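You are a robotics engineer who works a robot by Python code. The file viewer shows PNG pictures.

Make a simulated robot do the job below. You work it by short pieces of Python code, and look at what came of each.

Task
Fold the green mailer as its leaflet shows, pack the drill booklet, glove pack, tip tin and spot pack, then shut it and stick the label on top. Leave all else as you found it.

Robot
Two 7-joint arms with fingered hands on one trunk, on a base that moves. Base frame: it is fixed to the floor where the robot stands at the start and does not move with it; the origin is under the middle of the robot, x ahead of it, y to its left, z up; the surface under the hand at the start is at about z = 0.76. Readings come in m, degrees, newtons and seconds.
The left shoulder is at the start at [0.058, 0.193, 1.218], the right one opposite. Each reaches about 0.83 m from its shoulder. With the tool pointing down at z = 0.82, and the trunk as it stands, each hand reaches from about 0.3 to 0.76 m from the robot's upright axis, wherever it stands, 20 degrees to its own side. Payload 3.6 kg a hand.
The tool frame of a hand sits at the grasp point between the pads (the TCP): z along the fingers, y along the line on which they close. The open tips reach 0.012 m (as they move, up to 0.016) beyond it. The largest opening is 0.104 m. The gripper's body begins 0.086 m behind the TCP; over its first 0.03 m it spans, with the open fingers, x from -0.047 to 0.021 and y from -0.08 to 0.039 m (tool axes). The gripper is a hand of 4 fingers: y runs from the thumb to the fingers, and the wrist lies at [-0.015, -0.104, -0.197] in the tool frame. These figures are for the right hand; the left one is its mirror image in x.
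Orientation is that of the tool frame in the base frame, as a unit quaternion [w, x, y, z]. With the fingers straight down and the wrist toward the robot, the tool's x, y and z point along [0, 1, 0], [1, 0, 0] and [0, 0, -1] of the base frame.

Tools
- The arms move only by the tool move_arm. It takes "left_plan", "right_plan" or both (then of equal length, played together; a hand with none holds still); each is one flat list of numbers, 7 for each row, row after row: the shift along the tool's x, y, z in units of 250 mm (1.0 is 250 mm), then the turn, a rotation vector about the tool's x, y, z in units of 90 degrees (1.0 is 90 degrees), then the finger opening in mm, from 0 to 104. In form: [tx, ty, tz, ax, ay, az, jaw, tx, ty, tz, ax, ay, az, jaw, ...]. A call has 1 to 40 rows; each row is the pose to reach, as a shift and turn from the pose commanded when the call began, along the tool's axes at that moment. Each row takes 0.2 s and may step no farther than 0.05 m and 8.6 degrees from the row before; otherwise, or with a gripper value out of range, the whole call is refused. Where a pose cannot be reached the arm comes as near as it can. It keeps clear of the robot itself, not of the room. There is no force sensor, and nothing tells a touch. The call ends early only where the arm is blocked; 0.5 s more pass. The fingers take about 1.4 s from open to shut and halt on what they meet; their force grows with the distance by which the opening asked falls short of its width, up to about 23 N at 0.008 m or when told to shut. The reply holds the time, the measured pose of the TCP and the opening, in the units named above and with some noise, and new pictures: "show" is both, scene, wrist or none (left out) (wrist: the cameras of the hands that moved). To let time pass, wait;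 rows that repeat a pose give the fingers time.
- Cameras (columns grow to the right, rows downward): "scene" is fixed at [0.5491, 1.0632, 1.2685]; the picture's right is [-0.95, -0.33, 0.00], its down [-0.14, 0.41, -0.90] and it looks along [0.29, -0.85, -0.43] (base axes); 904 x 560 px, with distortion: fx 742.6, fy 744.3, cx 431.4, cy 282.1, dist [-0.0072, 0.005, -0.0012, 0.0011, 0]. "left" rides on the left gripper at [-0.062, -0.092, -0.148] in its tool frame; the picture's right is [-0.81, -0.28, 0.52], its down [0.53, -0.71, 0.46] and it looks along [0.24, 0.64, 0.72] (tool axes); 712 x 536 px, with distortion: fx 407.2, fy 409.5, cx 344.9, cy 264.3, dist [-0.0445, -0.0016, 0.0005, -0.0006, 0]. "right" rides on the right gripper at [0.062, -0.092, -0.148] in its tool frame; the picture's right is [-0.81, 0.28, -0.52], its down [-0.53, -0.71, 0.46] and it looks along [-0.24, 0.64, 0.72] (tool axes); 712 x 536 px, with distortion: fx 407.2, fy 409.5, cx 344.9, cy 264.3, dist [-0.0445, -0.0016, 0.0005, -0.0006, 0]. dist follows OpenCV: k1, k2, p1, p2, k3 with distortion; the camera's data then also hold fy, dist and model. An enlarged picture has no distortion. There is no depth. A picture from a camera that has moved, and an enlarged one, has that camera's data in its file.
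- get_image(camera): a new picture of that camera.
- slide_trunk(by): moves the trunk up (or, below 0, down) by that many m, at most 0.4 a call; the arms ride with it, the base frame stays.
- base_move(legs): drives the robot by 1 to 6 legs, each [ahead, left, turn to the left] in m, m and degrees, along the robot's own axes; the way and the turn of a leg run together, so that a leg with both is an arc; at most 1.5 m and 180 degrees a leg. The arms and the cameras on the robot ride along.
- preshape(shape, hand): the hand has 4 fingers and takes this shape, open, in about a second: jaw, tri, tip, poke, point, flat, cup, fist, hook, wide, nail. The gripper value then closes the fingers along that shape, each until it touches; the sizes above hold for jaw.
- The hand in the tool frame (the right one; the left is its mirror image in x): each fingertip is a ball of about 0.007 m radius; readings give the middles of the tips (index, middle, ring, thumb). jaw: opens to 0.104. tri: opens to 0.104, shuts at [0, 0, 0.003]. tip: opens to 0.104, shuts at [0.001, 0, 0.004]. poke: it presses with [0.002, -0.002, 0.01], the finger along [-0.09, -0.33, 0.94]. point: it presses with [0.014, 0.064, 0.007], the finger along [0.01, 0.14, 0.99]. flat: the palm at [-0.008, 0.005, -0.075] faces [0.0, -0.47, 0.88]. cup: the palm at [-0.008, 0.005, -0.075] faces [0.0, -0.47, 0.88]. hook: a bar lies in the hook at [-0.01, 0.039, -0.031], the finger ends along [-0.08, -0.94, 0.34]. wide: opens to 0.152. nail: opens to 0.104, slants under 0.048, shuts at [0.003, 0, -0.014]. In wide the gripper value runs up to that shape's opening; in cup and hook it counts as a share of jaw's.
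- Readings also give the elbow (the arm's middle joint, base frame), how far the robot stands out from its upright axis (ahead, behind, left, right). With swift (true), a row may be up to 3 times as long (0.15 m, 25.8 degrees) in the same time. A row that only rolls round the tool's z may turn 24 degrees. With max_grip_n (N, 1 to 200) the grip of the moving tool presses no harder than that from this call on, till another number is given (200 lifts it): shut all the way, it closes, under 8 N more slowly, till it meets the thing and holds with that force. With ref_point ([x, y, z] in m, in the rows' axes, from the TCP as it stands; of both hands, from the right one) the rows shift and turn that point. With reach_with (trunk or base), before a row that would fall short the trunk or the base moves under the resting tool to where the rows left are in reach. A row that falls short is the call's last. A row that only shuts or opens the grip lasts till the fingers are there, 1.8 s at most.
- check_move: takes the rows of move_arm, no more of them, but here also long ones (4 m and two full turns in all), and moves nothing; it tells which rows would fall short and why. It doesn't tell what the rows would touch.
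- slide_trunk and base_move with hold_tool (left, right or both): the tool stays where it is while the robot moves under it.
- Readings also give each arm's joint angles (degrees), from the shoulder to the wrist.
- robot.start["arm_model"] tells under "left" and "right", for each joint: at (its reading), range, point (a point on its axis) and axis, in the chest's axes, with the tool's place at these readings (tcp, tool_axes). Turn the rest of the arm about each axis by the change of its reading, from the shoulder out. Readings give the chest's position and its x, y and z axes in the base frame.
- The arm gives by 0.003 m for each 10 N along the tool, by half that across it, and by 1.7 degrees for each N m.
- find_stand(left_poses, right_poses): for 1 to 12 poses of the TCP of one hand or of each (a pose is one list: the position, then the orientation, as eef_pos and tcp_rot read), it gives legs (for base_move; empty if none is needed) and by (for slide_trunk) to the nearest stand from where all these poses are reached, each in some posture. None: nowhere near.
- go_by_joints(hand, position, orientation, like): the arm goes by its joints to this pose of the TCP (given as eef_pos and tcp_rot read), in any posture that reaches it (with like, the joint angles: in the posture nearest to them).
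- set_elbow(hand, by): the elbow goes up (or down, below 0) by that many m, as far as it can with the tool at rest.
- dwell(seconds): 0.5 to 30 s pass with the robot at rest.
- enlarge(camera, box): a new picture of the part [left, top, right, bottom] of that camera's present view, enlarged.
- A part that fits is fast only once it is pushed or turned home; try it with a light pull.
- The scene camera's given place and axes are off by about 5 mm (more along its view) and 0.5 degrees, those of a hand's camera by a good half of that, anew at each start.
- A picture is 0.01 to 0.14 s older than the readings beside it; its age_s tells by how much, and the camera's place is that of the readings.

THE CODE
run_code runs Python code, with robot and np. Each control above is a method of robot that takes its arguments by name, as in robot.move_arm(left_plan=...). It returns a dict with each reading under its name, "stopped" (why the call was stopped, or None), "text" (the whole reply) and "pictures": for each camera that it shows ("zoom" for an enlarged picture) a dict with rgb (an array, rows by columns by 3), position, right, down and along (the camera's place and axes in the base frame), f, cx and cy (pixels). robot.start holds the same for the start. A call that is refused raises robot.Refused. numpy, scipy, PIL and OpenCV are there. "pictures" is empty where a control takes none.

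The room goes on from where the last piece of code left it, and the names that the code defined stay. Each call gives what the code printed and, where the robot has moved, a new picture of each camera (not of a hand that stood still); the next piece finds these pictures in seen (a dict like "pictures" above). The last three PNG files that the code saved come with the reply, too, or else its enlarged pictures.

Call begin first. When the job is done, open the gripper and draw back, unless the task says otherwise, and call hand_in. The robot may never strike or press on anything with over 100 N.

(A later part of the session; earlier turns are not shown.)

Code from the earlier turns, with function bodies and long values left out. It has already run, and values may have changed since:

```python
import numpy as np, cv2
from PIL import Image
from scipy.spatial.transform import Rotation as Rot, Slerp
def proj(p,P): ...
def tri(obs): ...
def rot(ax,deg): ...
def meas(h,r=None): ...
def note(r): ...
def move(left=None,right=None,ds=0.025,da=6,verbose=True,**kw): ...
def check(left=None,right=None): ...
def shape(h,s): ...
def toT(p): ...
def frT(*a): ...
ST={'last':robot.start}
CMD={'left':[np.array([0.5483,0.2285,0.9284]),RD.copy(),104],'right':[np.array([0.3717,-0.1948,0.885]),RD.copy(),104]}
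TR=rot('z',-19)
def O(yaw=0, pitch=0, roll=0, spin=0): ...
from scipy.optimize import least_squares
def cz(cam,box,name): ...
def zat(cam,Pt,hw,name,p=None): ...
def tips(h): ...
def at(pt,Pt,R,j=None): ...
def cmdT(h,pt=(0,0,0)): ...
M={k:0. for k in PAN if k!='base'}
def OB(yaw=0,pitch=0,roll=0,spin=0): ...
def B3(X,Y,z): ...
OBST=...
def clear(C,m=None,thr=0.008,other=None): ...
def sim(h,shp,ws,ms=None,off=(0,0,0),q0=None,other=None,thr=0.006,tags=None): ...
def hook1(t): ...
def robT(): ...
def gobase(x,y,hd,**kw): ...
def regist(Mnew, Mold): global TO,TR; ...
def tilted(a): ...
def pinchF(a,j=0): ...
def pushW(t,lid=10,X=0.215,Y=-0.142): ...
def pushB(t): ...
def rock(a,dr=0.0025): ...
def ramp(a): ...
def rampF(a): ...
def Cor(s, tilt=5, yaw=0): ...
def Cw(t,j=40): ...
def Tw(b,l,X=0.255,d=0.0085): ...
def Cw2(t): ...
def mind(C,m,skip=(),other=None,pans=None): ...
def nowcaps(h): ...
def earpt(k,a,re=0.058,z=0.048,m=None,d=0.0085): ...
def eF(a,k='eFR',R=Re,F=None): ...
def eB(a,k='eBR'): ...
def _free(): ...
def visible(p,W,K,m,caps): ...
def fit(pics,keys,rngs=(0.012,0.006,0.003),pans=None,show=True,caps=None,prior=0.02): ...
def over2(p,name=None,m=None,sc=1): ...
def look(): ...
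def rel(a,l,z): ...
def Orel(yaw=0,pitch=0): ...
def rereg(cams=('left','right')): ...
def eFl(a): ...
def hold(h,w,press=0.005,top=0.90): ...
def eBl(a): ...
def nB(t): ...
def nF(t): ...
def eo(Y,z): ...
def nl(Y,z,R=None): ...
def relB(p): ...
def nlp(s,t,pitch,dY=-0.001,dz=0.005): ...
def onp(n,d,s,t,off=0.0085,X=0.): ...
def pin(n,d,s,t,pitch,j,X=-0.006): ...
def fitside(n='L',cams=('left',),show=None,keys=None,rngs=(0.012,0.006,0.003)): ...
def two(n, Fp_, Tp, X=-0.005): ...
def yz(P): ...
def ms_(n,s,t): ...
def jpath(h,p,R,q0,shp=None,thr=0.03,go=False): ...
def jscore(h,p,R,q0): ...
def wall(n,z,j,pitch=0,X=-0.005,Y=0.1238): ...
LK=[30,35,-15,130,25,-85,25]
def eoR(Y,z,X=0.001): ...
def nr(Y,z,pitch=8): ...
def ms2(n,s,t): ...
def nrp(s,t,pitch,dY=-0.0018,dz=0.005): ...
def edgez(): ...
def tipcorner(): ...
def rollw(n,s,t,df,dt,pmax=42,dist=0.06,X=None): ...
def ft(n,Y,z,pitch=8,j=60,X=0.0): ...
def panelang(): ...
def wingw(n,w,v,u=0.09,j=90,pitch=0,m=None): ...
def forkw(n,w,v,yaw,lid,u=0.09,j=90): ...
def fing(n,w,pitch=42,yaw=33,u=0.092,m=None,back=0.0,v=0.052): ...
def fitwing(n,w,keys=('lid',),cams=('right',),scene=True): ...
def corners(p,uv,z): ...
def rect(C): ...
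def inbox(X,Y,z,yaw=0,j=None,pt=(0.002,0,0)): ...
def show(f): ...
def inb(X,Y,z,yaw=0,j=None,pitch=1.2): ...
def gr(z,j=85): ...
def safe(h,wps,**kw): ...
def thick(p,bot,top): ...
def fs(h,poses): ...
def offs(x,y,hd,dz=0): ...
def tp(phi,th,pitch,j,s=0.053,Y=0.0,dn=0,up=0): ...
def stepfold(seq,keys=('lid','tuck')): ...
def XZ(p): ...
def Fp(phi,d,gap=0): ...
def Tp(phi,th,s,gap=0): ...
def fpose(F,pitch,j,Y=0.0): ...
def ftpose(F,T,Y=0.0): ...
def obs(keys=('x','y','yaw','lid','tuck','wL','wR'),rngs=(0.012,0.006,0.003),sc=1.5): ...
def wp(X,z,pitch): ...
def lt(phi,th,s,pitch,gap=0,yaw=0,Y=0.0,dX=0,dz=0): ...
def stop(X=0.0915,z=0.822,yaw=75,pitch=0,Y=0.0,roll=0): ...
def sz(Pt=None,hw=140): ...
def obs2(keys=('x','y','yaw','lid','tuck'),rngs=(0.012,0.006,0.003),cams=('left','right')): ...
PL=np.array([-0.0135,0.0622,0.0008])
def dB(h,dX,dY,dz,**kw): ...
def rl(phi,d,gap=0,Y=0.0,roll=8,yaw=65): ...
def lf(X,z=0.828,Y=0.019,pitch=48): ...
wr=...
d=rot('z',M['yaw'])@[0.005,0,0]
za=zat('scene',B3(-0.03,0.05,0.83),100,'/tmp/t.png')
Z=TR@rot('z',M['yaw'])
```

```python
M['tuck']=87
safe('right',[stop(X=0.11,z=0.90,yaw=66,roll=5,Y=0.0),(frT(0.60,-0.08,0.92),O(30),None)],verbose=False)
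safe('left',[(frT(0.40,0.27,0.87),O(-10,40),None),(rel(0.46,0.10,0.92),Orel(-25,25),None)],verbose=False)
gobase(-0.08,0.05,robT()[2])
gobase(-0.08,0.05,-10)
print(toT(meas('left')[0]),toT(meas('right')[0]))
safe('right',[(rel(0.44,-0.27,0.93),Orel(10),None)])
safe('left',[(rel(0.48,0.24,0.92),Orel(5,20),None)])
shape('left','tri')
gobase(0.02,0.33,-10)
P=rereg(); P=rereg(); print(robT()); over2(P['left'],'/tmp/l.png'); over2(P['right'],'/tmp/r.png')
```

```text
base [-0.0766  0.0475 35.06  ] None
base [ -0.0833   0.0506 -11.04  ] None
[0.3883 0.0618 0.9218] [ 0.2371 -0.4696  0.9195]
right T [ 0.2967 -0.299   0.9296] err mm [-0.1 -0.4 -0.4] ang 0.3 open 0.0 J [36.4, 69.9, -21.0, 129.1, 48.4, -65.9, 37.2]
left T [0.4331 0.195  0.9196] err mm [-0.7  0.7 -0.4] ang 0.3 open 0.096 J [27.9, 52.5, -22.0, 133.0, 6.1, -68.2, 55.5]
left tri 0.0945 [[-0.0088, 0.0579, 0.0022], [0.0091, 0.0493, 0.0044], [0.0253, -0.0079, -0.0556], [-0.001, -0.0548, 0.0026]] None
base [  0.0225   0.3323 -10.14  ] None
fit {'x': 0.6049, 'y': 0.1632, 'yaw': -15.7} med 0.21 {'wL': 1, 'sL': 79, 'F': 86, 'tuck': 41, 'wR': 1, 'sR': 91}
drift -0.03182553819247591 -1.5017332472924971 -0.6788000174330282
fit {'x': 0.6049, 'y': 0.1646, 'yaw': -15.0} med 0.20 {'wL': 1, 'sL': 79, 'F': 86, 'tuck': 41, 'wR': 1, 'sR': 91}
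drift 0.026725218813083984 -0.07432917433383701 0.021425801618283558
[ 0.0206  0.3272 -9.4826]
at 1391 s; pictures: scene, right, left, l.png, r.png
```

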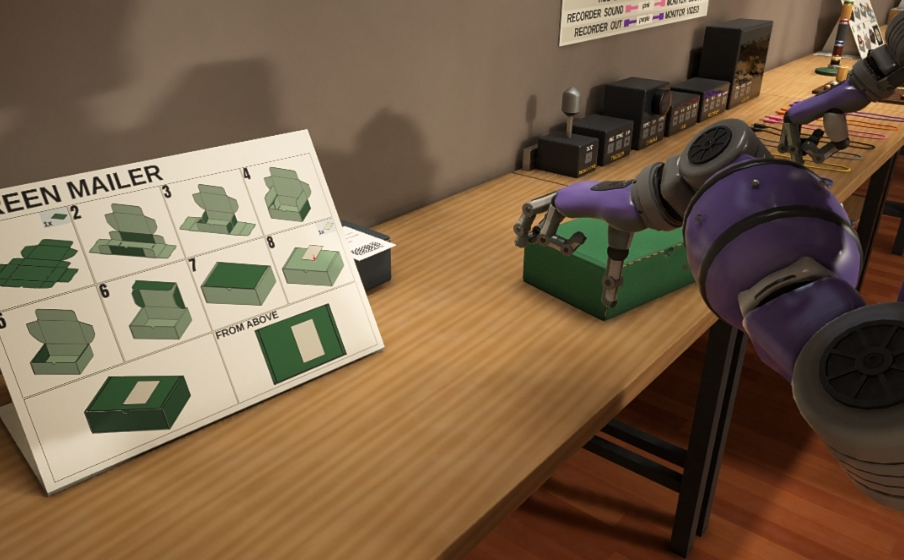

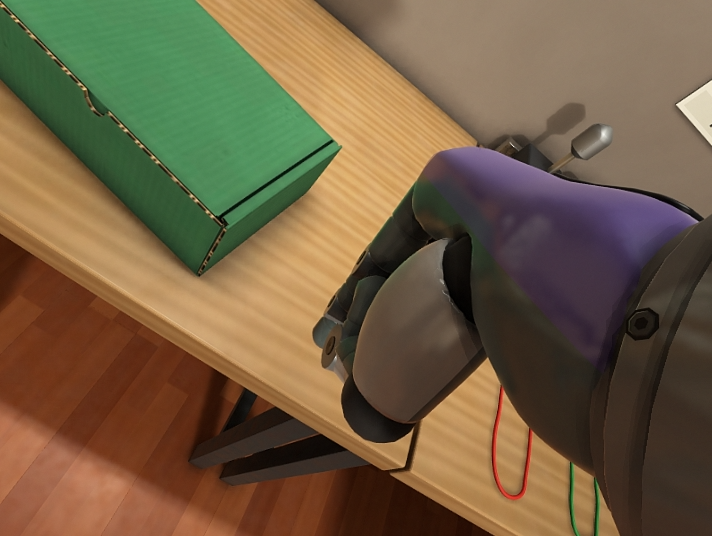

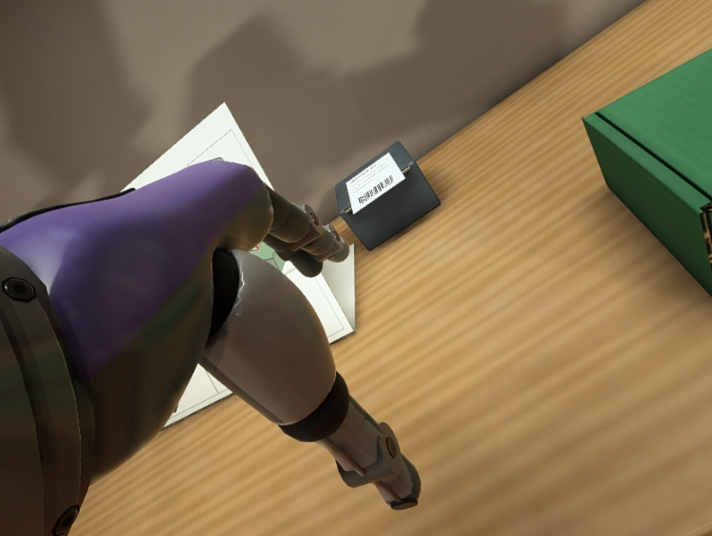

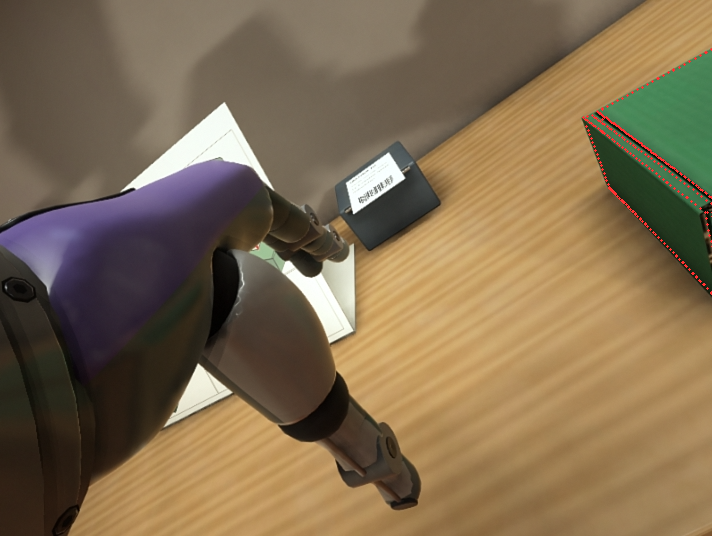

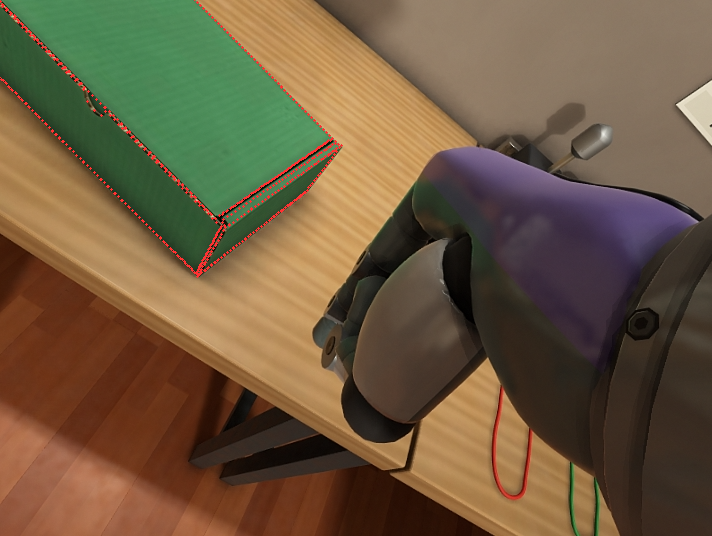

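```python
gobase(0.17,0.33,robT()[2])
safe('left',[(frT(0.76,0.47,0.88),O(-3,40),40)])
safe('right',[(frT(0.66,0.05,0.93),O(20,10),None),(frT(0.78,0.20,0.91),O(40,30),None)])
P=look()
zl=zat('left',(0.91,0.447,0.83),110,'/tmp/l.png'); zr=zat('right',(0.90,0.447,0.83),100,'/tmp/r.png')
```

```text
base [ 0.1678  0.3301 -9.3826] None
left T [0.7617 0.4723 0.8807] err mm [1.7 2.3 0.7] ang 0.1 open 0.0481 J [26.3, 34.8, -23.2, 111.8, -28.6, -42.6, 63.6]
right T [0.7797 0.2003 0.9116] err mm [-0.3  0.3  1.6] ang 0.2 open 0.0 J [63.3, 27.5, -41.3, 83.4, 70.8, -36.2, -28.9]
at 1397 s; pictures: scene, right, left, l.png, r.png
```

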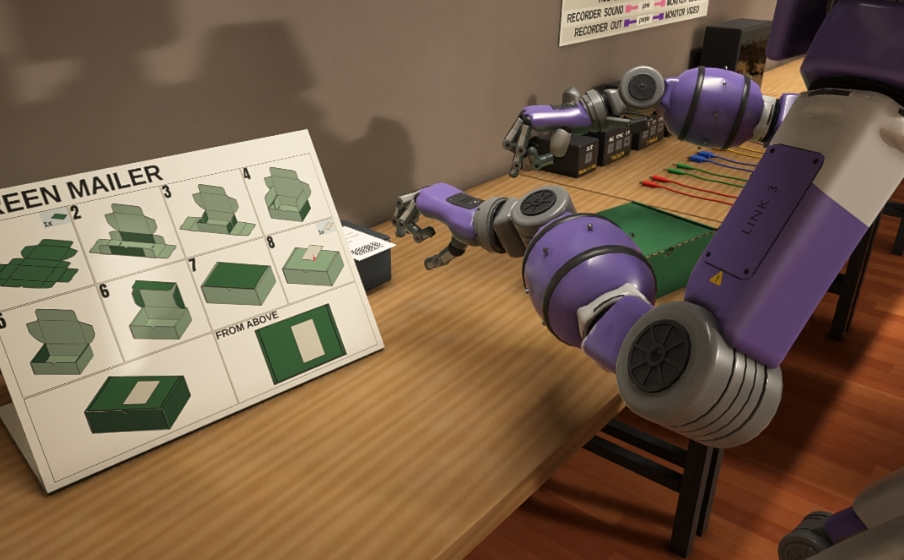

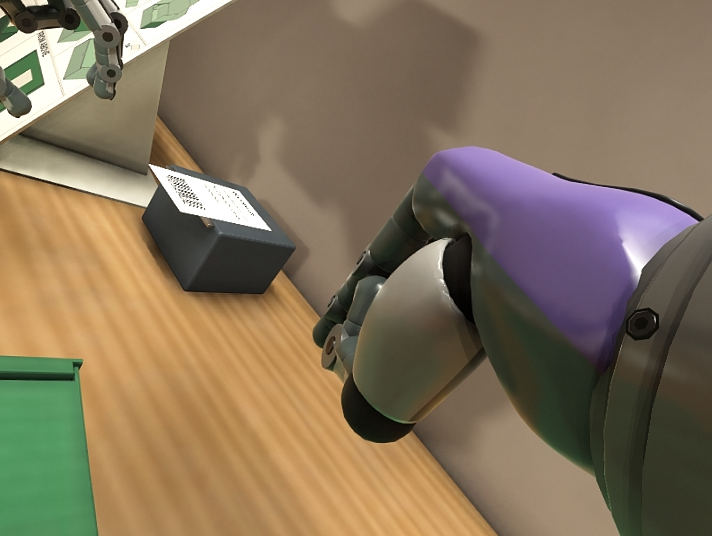

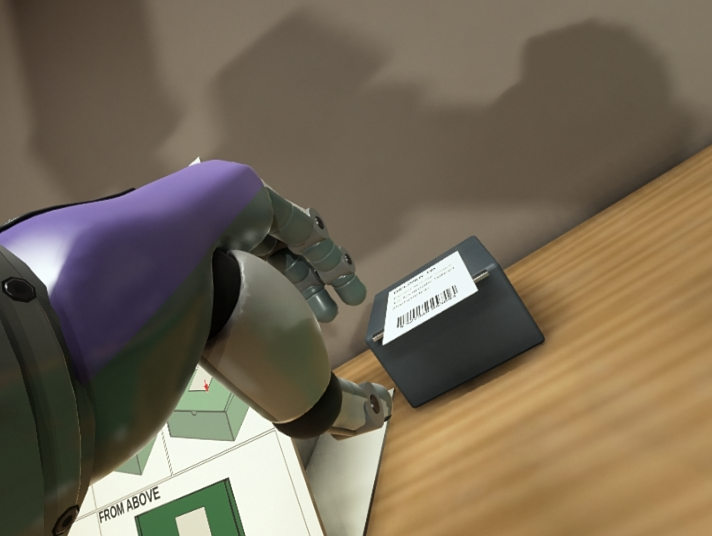

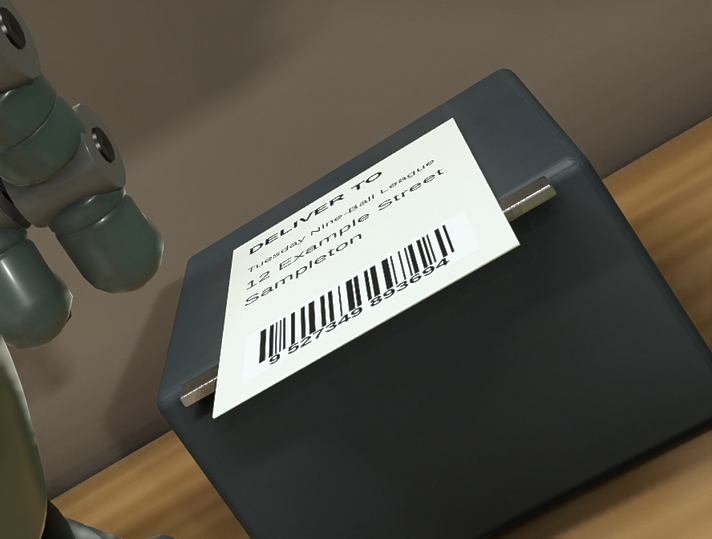

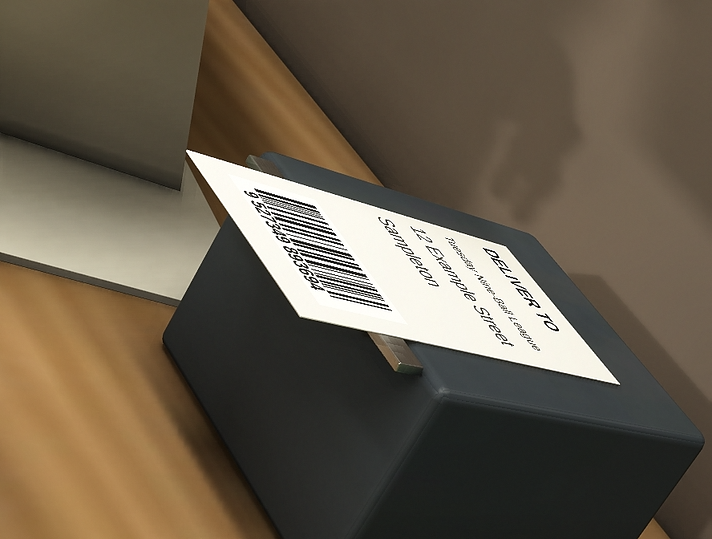

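```python
pairs={'FL':((213,418),(186,150)),'FR':((520,245),(301,317)),'BR':((454,118),(619,383)),'BL':((234,249),(502,234)),'barR':((556,192),(398,372)),'barL':((184,406),(246,163)),'boxFR':((582,160),(440,391))}
LC={}
for k,(a,b) in pairs.items():
    X,e=tri([(zl,a),(zr,b)]); LC[k]=toT(X); print(k,LC[k].round(4),np.round(np.array(e)*1000,1))
rect(np.array([LC[k] for k in ('BL','BR','FR','FL')]))
print(corners(P['left'],[(393,389),(365,535)],0.7612))
```

```text
FL [0.8621 0.488  0.8338] [0.5 0.5]
FR [0.8573 0.4116 0.8332] [0.4 0.4]
BR [0.9712 0.4029 0.8343] [0.6 0.6]
BL [0.9721 0.4787 0.8372] [1.9 1.9]
barR [0.8813 0.3977 0.8303] [0.2 0.2]
barL [0.8882 0.4984 0.8303] [0.1 0.1]
boxFR [0.8885 0.3885 0.8316] [0.7 0.7]
centre [0.9157 0.4453 0.8346] len 0.0761 dir -92.1 wid 0.1123 dir 175.4
[[0.9428 0.5236 0.7612]
 [0.7917 0.5486 0.7612]]
at 1397 s; pictures: none, as the robot has not moved
```

```python
ly=-3.8; lu=rot('z',ly)@np.array([1.,0,0]); LF=(LC['FL']+LC['FR'])/2
def lp(s,pitch,j,dz=0): return at((0,-0.001,0.003),LF+lu*s+[0,0,dz],O(ly,pitch),j)
OBST['disp']=((0.884,0.385,0.76),(1.01,0.51,0.833)); OBST['leaf']=((0.76,0.548,0.76),(0.98,0.95,1.04))
for pt in (58,64,68):
    print(pt); sim('left','tri',[lp(-0.03,pt,26),lp(0.012,pt,26),lp(0.012,pt,0)],thr=0.025)
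check(left=[lp(-0.05,64,26),lp(0.012,64,26)])
```

```text
58
0 ok [  32   17  -17   79 -105  -23  125] {}
1 ok [  42   18  -23   68 -106  -25  131] {'disp:f0': 11, 'disp:th': 14, 'disp:f1': 11}
2 ok [  42   19  -24   68 -105  -26  130] {'disp:f0': 4, 'disp:th': 8, 'disp:f1': 3}
64
0 ok [  36   21  -28   73 -111  -35  137] {}
1 ok [  46   21  -35   61 -109  -38  142] {'disp:f0': 12, 'disp:th': 13, 'disp:f1': 12}
2 ok [  46   22  -37   61 -107  -39  142] {'disp:f0': 5, 'disp:th': 7, 'disp:f1': 4}
68
0 ok [  38   23  -34   68 -113  -43  143] {'table:ball': 18, 'table:cam': 22, 'table:flange': 16}
1 ok [  49   22  -42   55 -110  -46  148] {'table:ball': 24, 'table:cam': 22, 'table:flange': 16, 'disp:f0': 13, 'disp:th': 11, 'disp:f1': 13}
2 ok [  50   23  -45   55 -107  -47  147] {'table:cam': 22, 'table:flange': 16, 'disp:f0': 5, 'disp:th': 7, 'disp:f1': 4}
every row is in reach
left fingertips at the last pose, as now bent (base frame): [[0.973, 0.174, 0.86], [0.979, 0.191, 0.86], [0.921, 0.23, 0.855], [0.953, 0.191, 0.811]]
at 1397 s; pictures: scene
```

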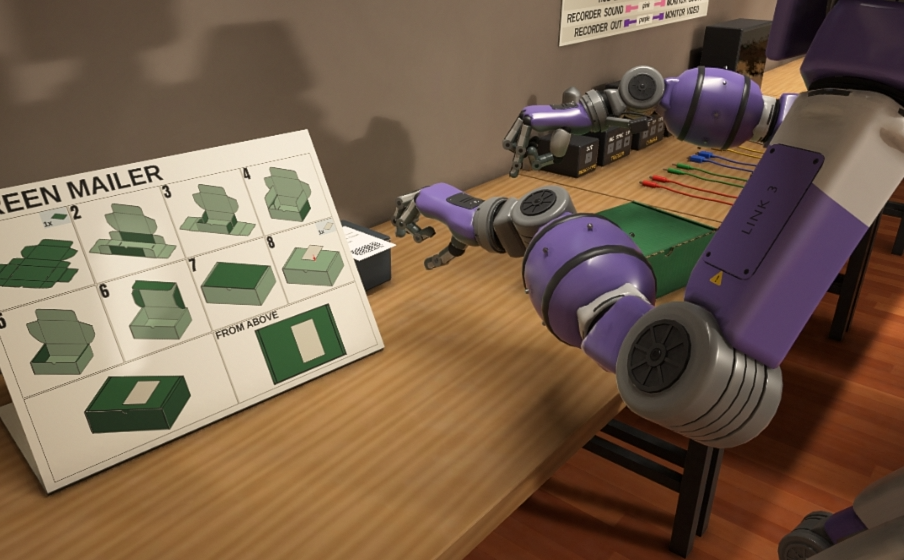

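```python
safe('left',[lp(-0.05,55,26,dz=0.02),lp(-0.03,64,26)],ds=0.015,da=4)
print(clear(nowcaps('left'),thr=0.04))
zr=zat('right',(0.86,0.447,0.83),130,'/tmp/r.png')
```

```text
left T [0.8274 0.4528 0.8376] err mm [-0.1  0.8  1.9] ang 0.3 open 0.024 J [34.7, 19.5, -24.4, 72.9, -115.2, -33.4, 138.8]
{'table:ball': 27, 'table:cam': 37, 'table:flange': 32}
at 1399 s; pictures: scene, left, r.png
```

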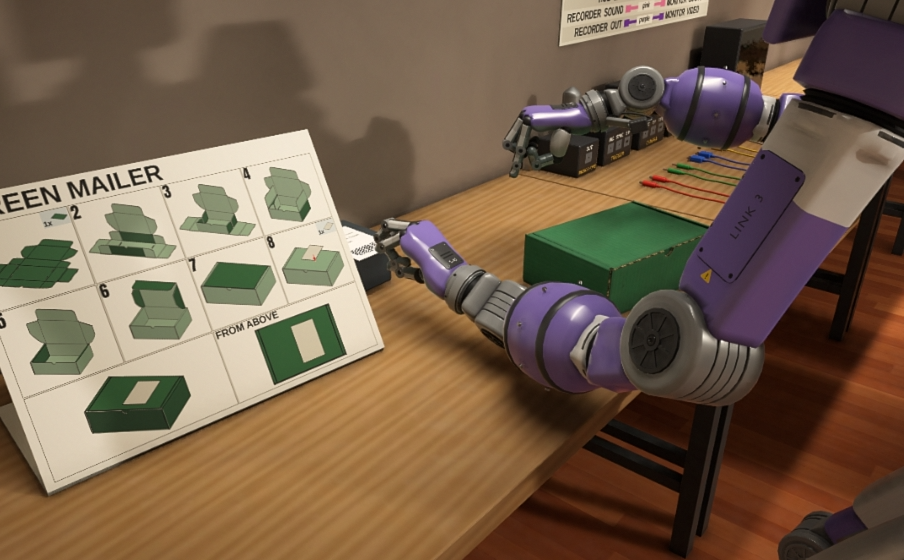

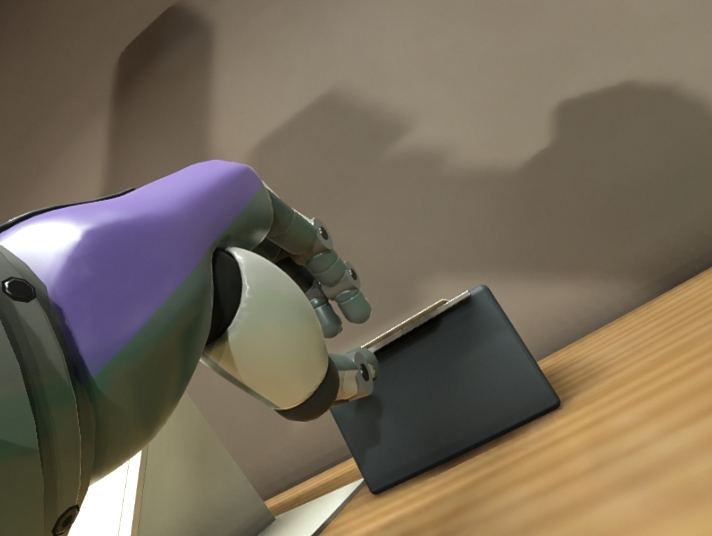

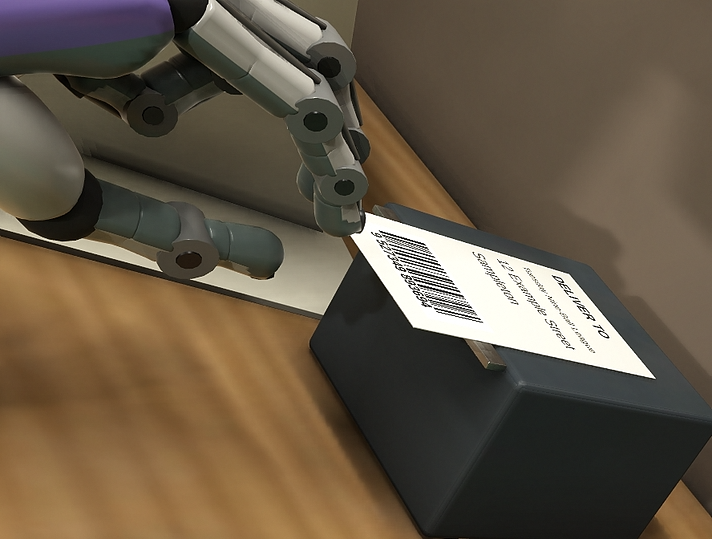

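```python
move(left=[lp(0.016,64,26,dz=-0.0015)],ds=0.008)
def tl(): T=toT(tips('left'))[[0,1,3]]-LF; print('tips s,y,z',(T@rot('z',ly)).round(4).tolist(),ST['last']['left_opening'])
tl()
move(left=[lp(0.016,64,10,dz=-0.0015)]); tl()
zr=zat('right',(0.875,0.447,0.83),90,'/tmp/r.png')
```

```text
left T [0.8729 0.45   0.8354] err mm [-0.5  1.1  1.2] ang 0.3 open 0.0251 J [44.7, 18.5, -29.1, 59.6, -117.1, -35.2, 145.5]
tips s,y,z [[0.026, -0.0067, 0.0191], [0.0262, 0.0102, 0.0182], [0.0063, 0.0011, -0.0186]] 0.0251
left T [0.8727 0.4498 0.8355] err mm [-0.7  0.9  1.3] ang 0.4 open 0.0113 J [44.7, 18.5, -29.0, 59.7, -117.0, -35.1, 145.4]
tips s,y,z [[0.0194, -0.0065, 0.0095], [0.0196, 0.0097, 0.009], [0.0101, 0.0001, -0.0069]] 0.0113
at 1402 s; pictures: scene, left, r.png
```

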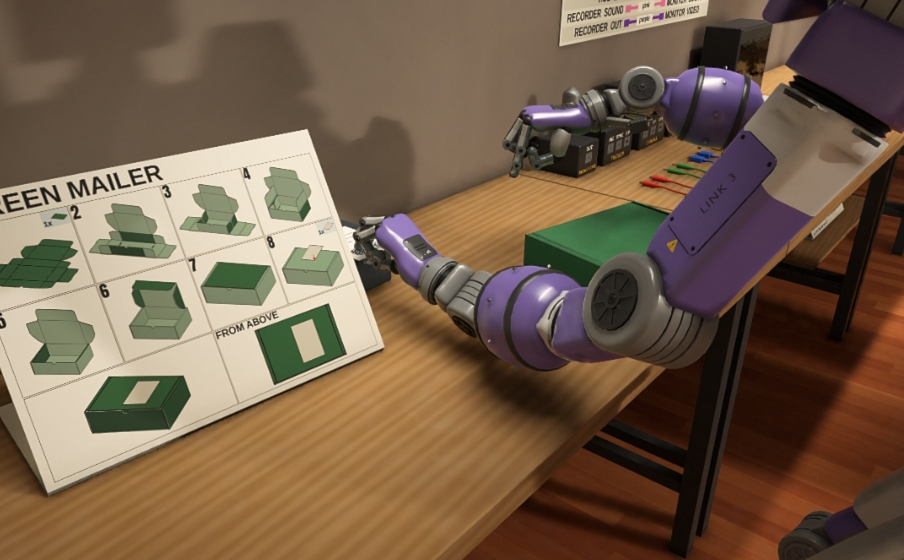

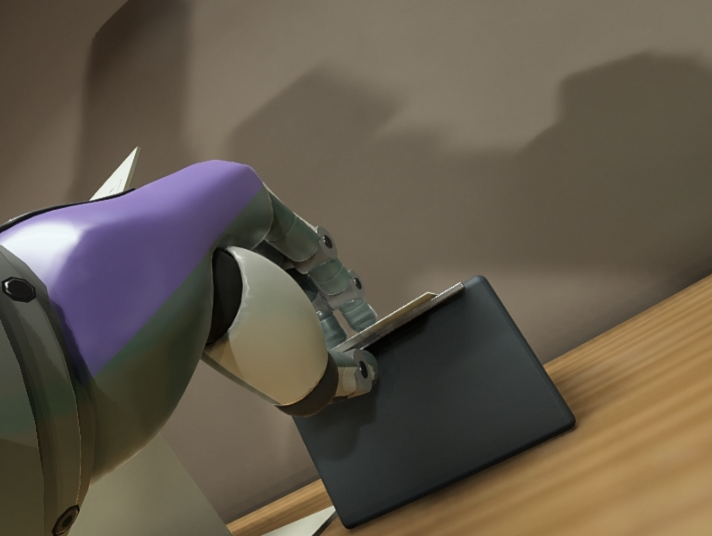

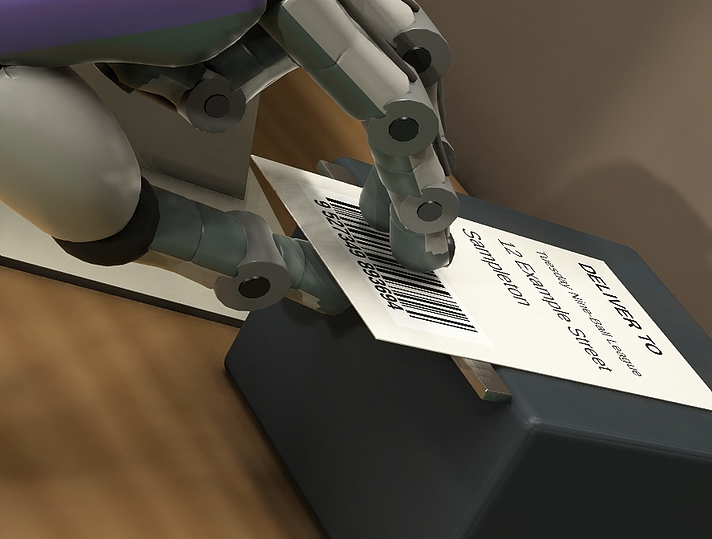

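```python
move(left=[lp(0.018,64,10,dz=-0.0027)],verbose=False)
move(left=[lp(0.018,64,0,dz=-0.0027)],max_grip_n=8); tl()
zr=zat('right',(0.90,0.447,0.83),100,'/tmp/r.png')
```

```text
left T [0.8759 0.4519 0.8362] err mm [0.5 3.1 3.2] ang 0.4 open 0.0026 J [45.4, 18.4, -29.5, 58.6, -117.4, -35.6, 146.2]
tips s,y,z [[0.0229, -0.0053, 0.0088], [0.0228, 0.0116, 0.0094], [0.0161, 0.0026, -0.004]] 0.0026
at 1404 s; pictures: scene, left, r.png
```

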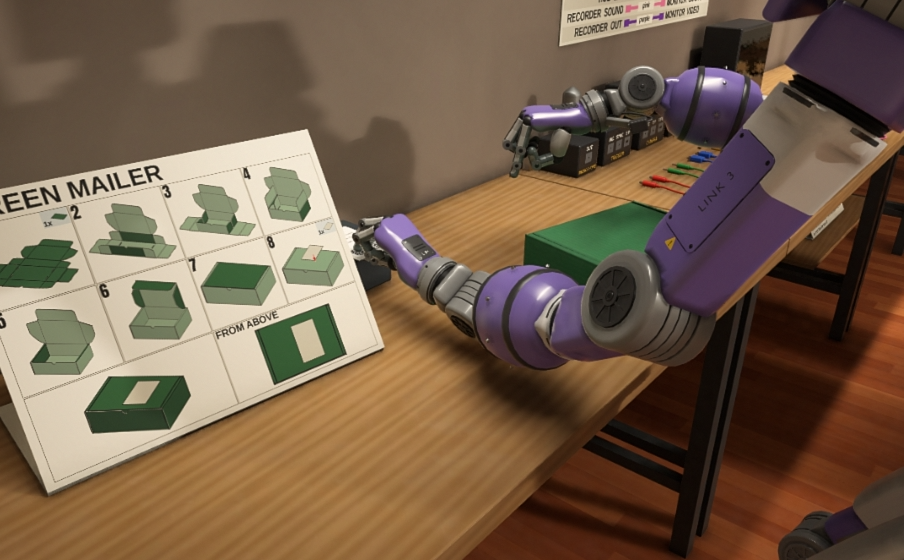

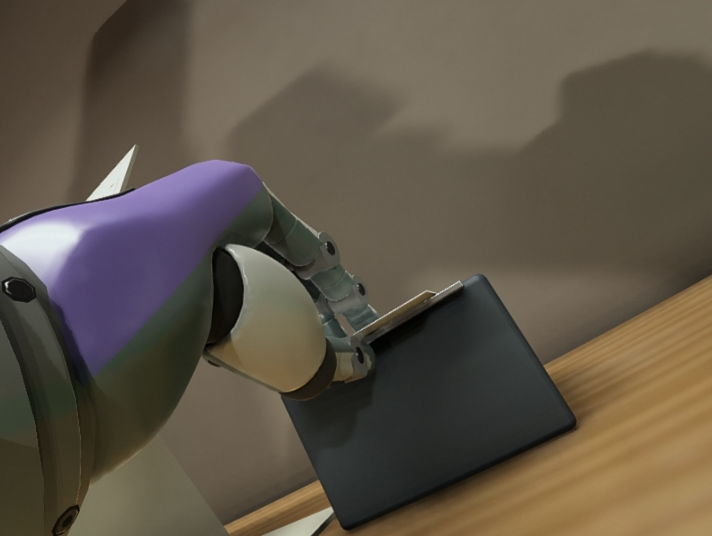

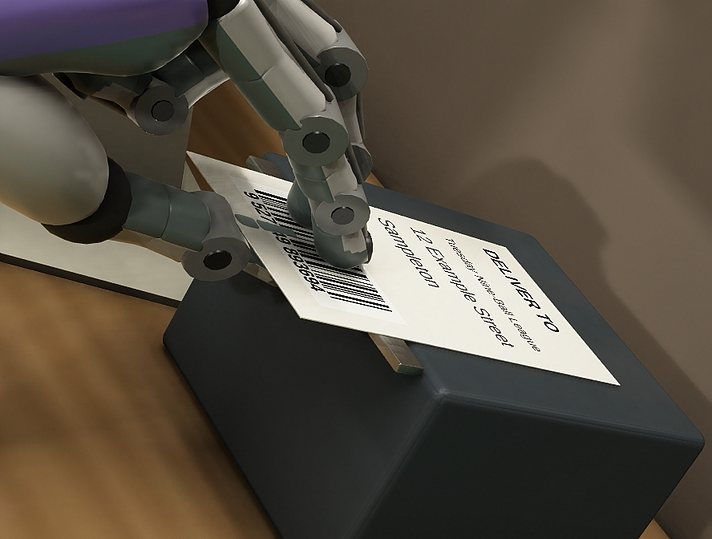

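```python
move(left=[lp(0.008,64,0,dz=-0.0005),lp(-0.004,64,0,dz=0.001)],ds=0.003); tl()
zr=zat('right',(0.90,0.447,0.83),100,'/tmp/r.png')
```

```text
left T [0.8529 0.4517 0.8379] err mm [-0.5  1.5  1.2] ang 0.5 open 0.0022 J [40.1, 19.4, -27.1, 66.4, -115.1, -34.3, 141.4]
tips s,y,z [[0.0002, -0.0083, 0.0085], [-0.0015, 0.011, 0.0097], [-0.0077, 0.0014, -0.0035]] 0.0022
at 1406 s; pictures: scene, left, r.png
```

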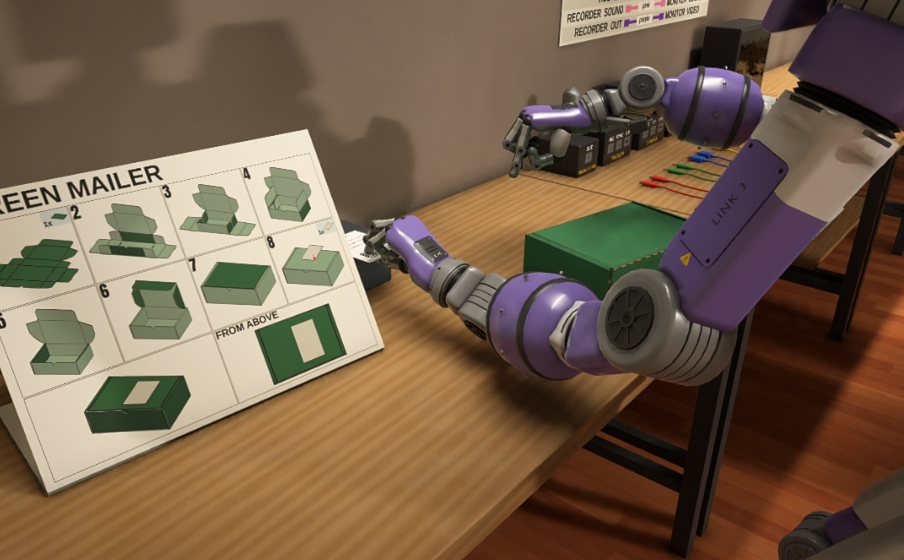

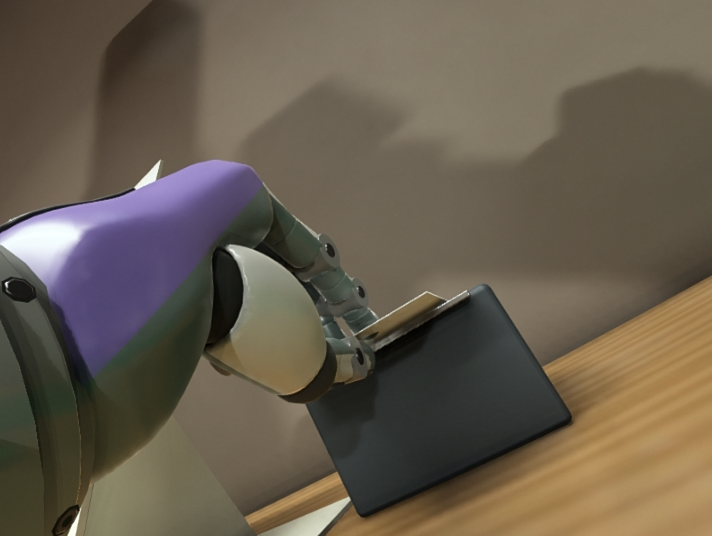

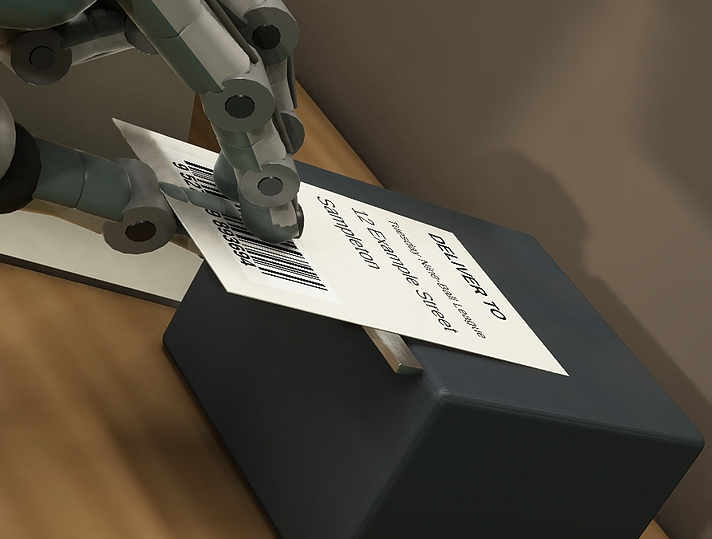

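```python
move(left=[lp(-0.02,64,0,dz=0.02),lp(-0.04,64,0,dz=0.06)],ds=0.008); tl()
P=look()
zr=zat('right',(0.86,0.45,0.875),120,'/tmp/r.png'); zl=cz('left',[300,230,500,380],'/tmp/l.png'); zs=sz((0.86,0.45,0.875),70); Image.fromarray(zs['rgb']).save('/tmp/s.png')
```

```text
left T [0.8158 0.4541 0.8968] err mm [-1.7  1.5  1.1] ang 0.3 open 0.0001 J [28.5, 16.7, -13.6, 90.0, -103.0, -21.5, 118.6]
tips s,y,z [[-0.0381, -0.0065, 0.0671], [-0.0387, 0.0109, 0.0686], [-0.0444, 0.0023, 0.0579]] 0.0001
at 1409 s; pictures: scene, left, l.png, s0.png, s.png
```

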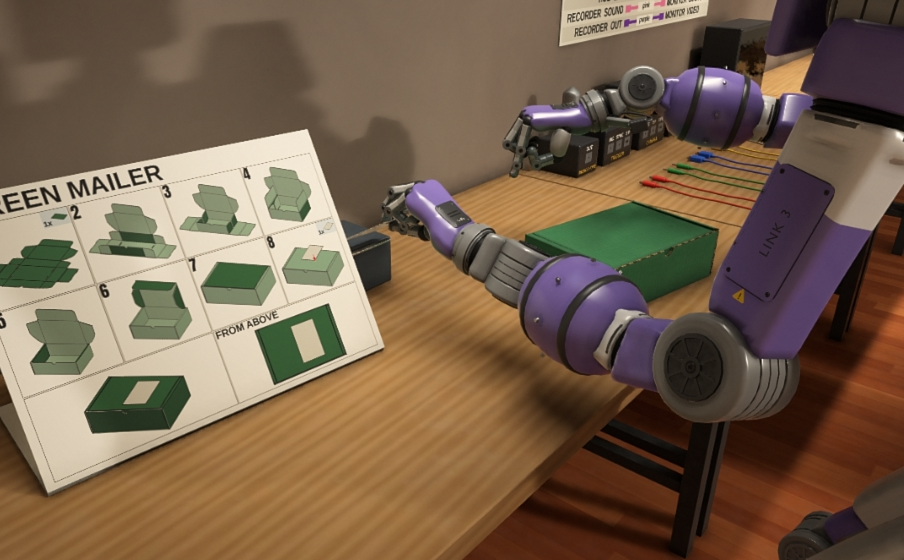

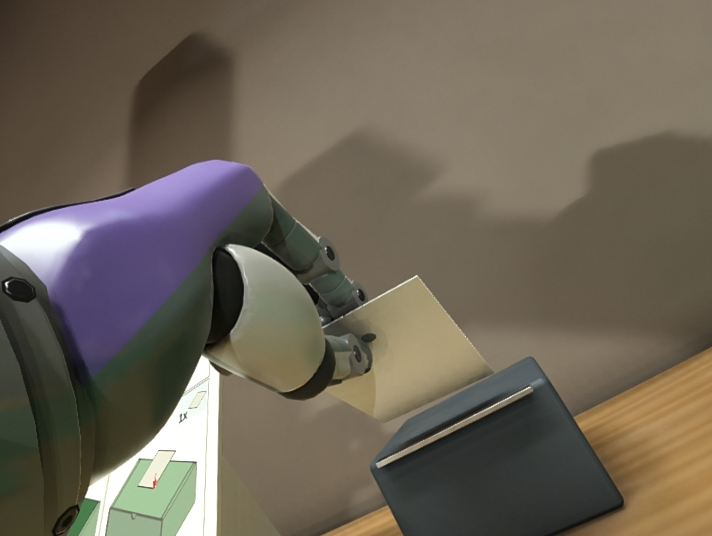

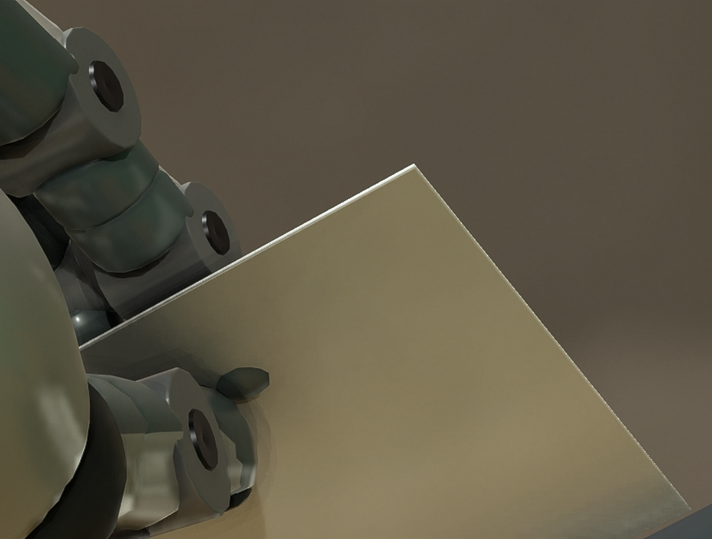

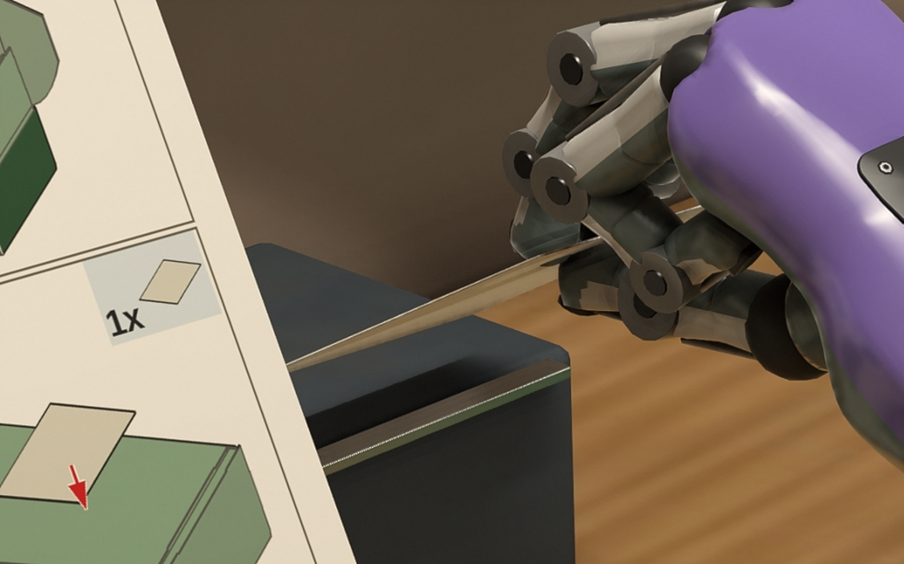

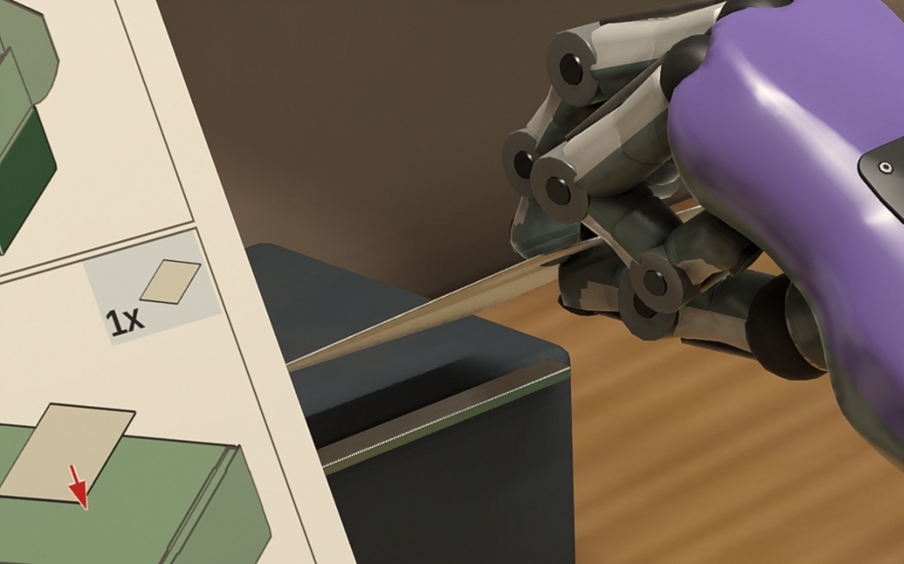

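```python
move(left=[lp(-0.055,70,0,dz=0.085)],ds=0.008,da=2); tl()
za=cz('left',[300,230,540,450],'/tmp/l0.png')
note(robot.dwell(seconds=8))
zl=cz('left',[300,230,540,450],'/tmp/l.png')
zr=zat('right',(0.84,0.45,0.895),130,'/tmp/r.png')
```

```text
left T [0.8031 0.4543 0.9221] err mm [0.8 0.7 1.6] ang 0.4 open 0.0001 J [27.3, 20.3, -17.4, 92.7, -108.6, -28.8, 125.6]
tips s,y,z [[-0.0512, -0.0071, 0.093], [-0.052, 0.0103, 0.0945], [-0.0565, 0.0017, 0.0832]] 0.0001
at 1418 s; pictures: scene, left, l0.png, l.png, r.png
```

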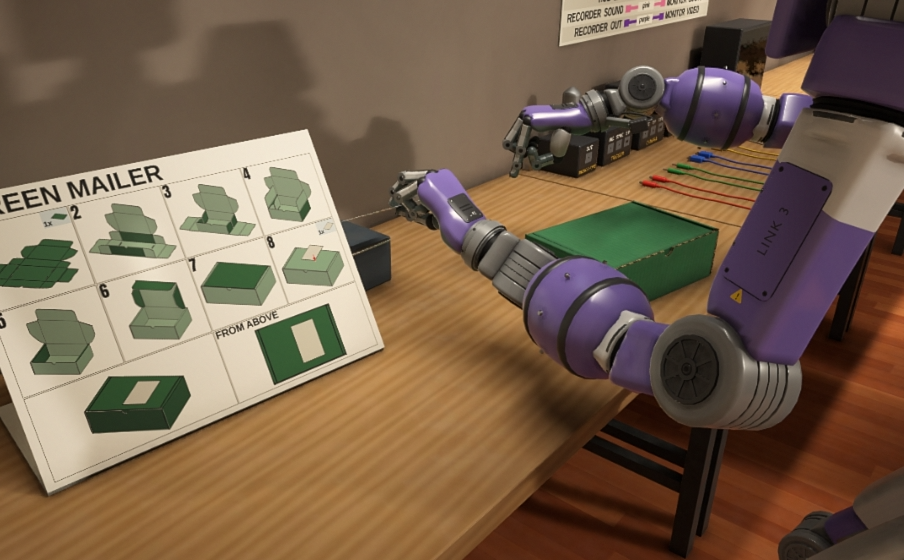

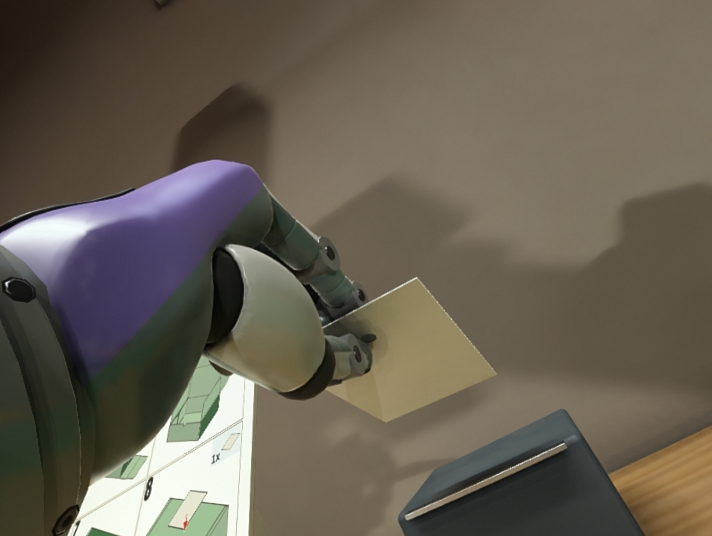

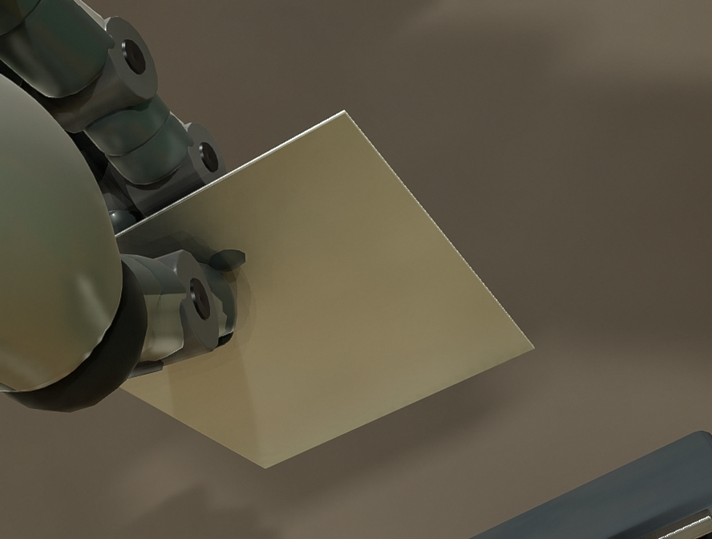

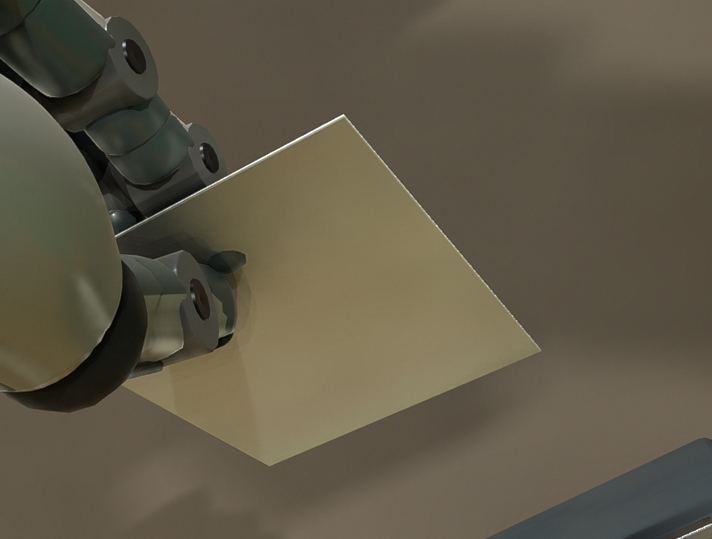

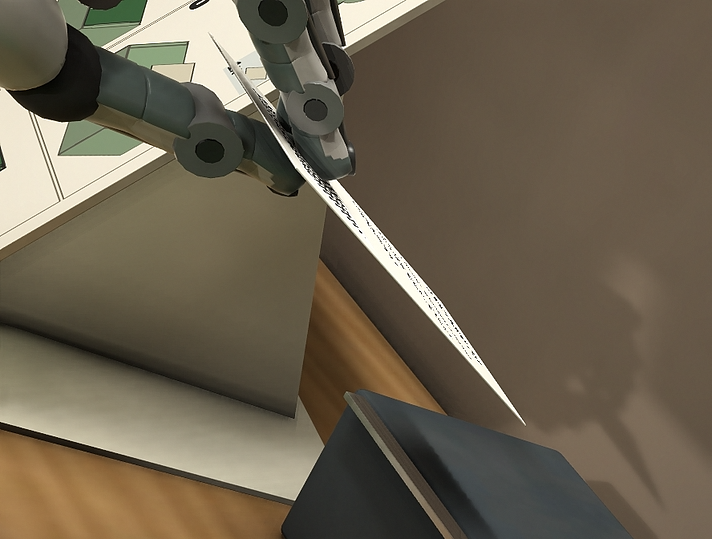

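```python
LA,LB=0.1145,0.0765
CL={'NR':(0,-LB/2),'NL':(0,LB/2),'FR':(LA,-LB/2),'FL':(LA,LB/2)}
def labW(v,P):  # v: pose of label (near-edge centre) in T ; P label coords
    P=np.atleast_2d(P); R=Rot.from_rotvec(v[3:]).as_matrix(); return np.c_[P,np.zeros(len(P))]@R.T+v[:3]
obsl=[(zl,'NR',(345,115)),(zl,'FR',(541,350)),(zl,'FL',(269,465)),(zr,'NL',(209,32)),(zr,'FR',(525,424))]
def res(v): return np.concatenate([(proj(p,frT(labW(v,CL[k])))[0]-uv)/p['f']*250 for p,k,uv in obsl])
v0=np.r_[cmdT('left')+[-0.015,0,0.008],Rot.from_matrix(rot('z',ly)@rot('y',30)).as_rotvec()]
s_=least_squares(res,v0); v=s_.x; print(s_.fun.round(1))
def totool(v):
    p,R=meas('left'); return R.T@(frT(v[:3])-p), R.T@TR@Rot.from_rotvec(v[3:]).as_matrix()
def fromtool(L):
    p,R=meas('left'); return np.r_[toT(p+R@L[0]),Rot.from_matrix(TR.T@R@L[1]).as_rotvec()]
LT=totool(v); print(LT[0].round(4),LT[1].round(3)); print(Rot.from_rotvec(v[3:]).as_euler('ZYX',degrees=True),labW(v,list(CL.values())).round(4))
def lay(slope,h,X=0.0572,Y=-0.021,j=0):
    Rl=TR@rot('z',M['yaw'])@rot('y',slope); Rh=Rl@LT[1].T
    far=frT(B3(X,Y,0.8412+h)); near=far-Rl[:,0]*LA
    return (near-Rh@LT[0],Rh,j)
for sl in (24,20,17):
    print(sl); sim('left','tri',[lay(sl,0.001)],off=offs(0.02,0.10,15),q0=[30,15,-40,80,-10,30,20],thr=0.02)
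w=stop(X=0.046,Y=-0.021,z=0.853,yaw=65,roll=8); sim('right','poke',[(w[0],w[1],50)],off=offs(0.02,0.10,15),q0=LK,thr=0.02)
```

```text
[-0.2 -0.3  0.1  0.  -0.6 -0.3 -0.1  0.7 -0.1  0.6]
[-0.0021  0.0005 -0.018 ] [[ 0.002  0.996 -0.086]
 [-0.07   0.086  0.994]
 [ 0.998  0.004  0.07 ]]
[-3.6424 23.673   4.7258] [[0.783  0.4153 0.9257]
 [0.7904 0.4913 0.9314]
 [0.8877 0.4087 0.8797]
 [0.895  0.4846 0.8855]]
24
0 ok [ 27  -5 -25  80  -5  22   6] {'F:thb': 19}
20
0 ok [ 28  -6 -25  75  -4  31   5] {'F:th': 14, 'F:thb': 10, 'lid:th': 19, 'lid:thb': 17, 'tuck:th': 19, 'tuck:thb': 17}
17
0 ok [ 29  -6 -25  70  -3  37   5] {'F:th': 6, 'F:thb': 3, 'lid:th': 12, 'lid:thb': 11, 'tuck:th': 12, 'tuck:thb': 11}
0 ok [ 64  22 -26  73  52 -70 -16] {'lid:f0': 6}
at 1418 s; pictures: none, as the robot has not moved
```

```python
safe('right',[(frT(0.68,0.03,0.93),O(20,10),None),(rel(0.50,-0.30,0.93),Orel(5),None)],verbose=False)
gobase(0.02,0.33,robT()[2])
safe('left',[(rel(0.60,0.13,0.925),Orel(-15,72),0)],ds=0.02,da=4)
gobase(0.02,0.10,robT()[2])
gobase(0.02,0.10,15)
print(toT(meas('left')[0]),toT(meas('right')[0]),ST['last']['left_opening'])
safe('right',[(frT(0.56,-0.10,0.93),O(45,10),None)])
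P=look(); over2(P['left'],'/tmp/l.png'); over2(P['right'],'/tmp/r.png')
```

```text
base [ 0.0198  0.3296 -9.4826] None
left T [0.6339 0.3585 0.9253] err mm [ 0.9 -0.6  0.3] ang 0.2 open 0.0004 J [36.4, 29.6, -36.1, 90.1, -116.9, -29.7, 146.6]
base [ 0.0223  0.0947 -8.8826] None
base [ 0.0185  0.1029 15.2174] None
[0.5653 0.383  0.9261] [ 0.5777 -0.0584  0.9322] 0.0
right T [ 0.5594 -0.099   0.9296] err mm [-0.6  1.  -0.4] ang 0.2 open 0.0 J [29.2, 84.3, -20.9, 110.6, 88.7, -31.0, -12.9]
at 1432 s; pictures: scene, right, left, l.png, r.png
```

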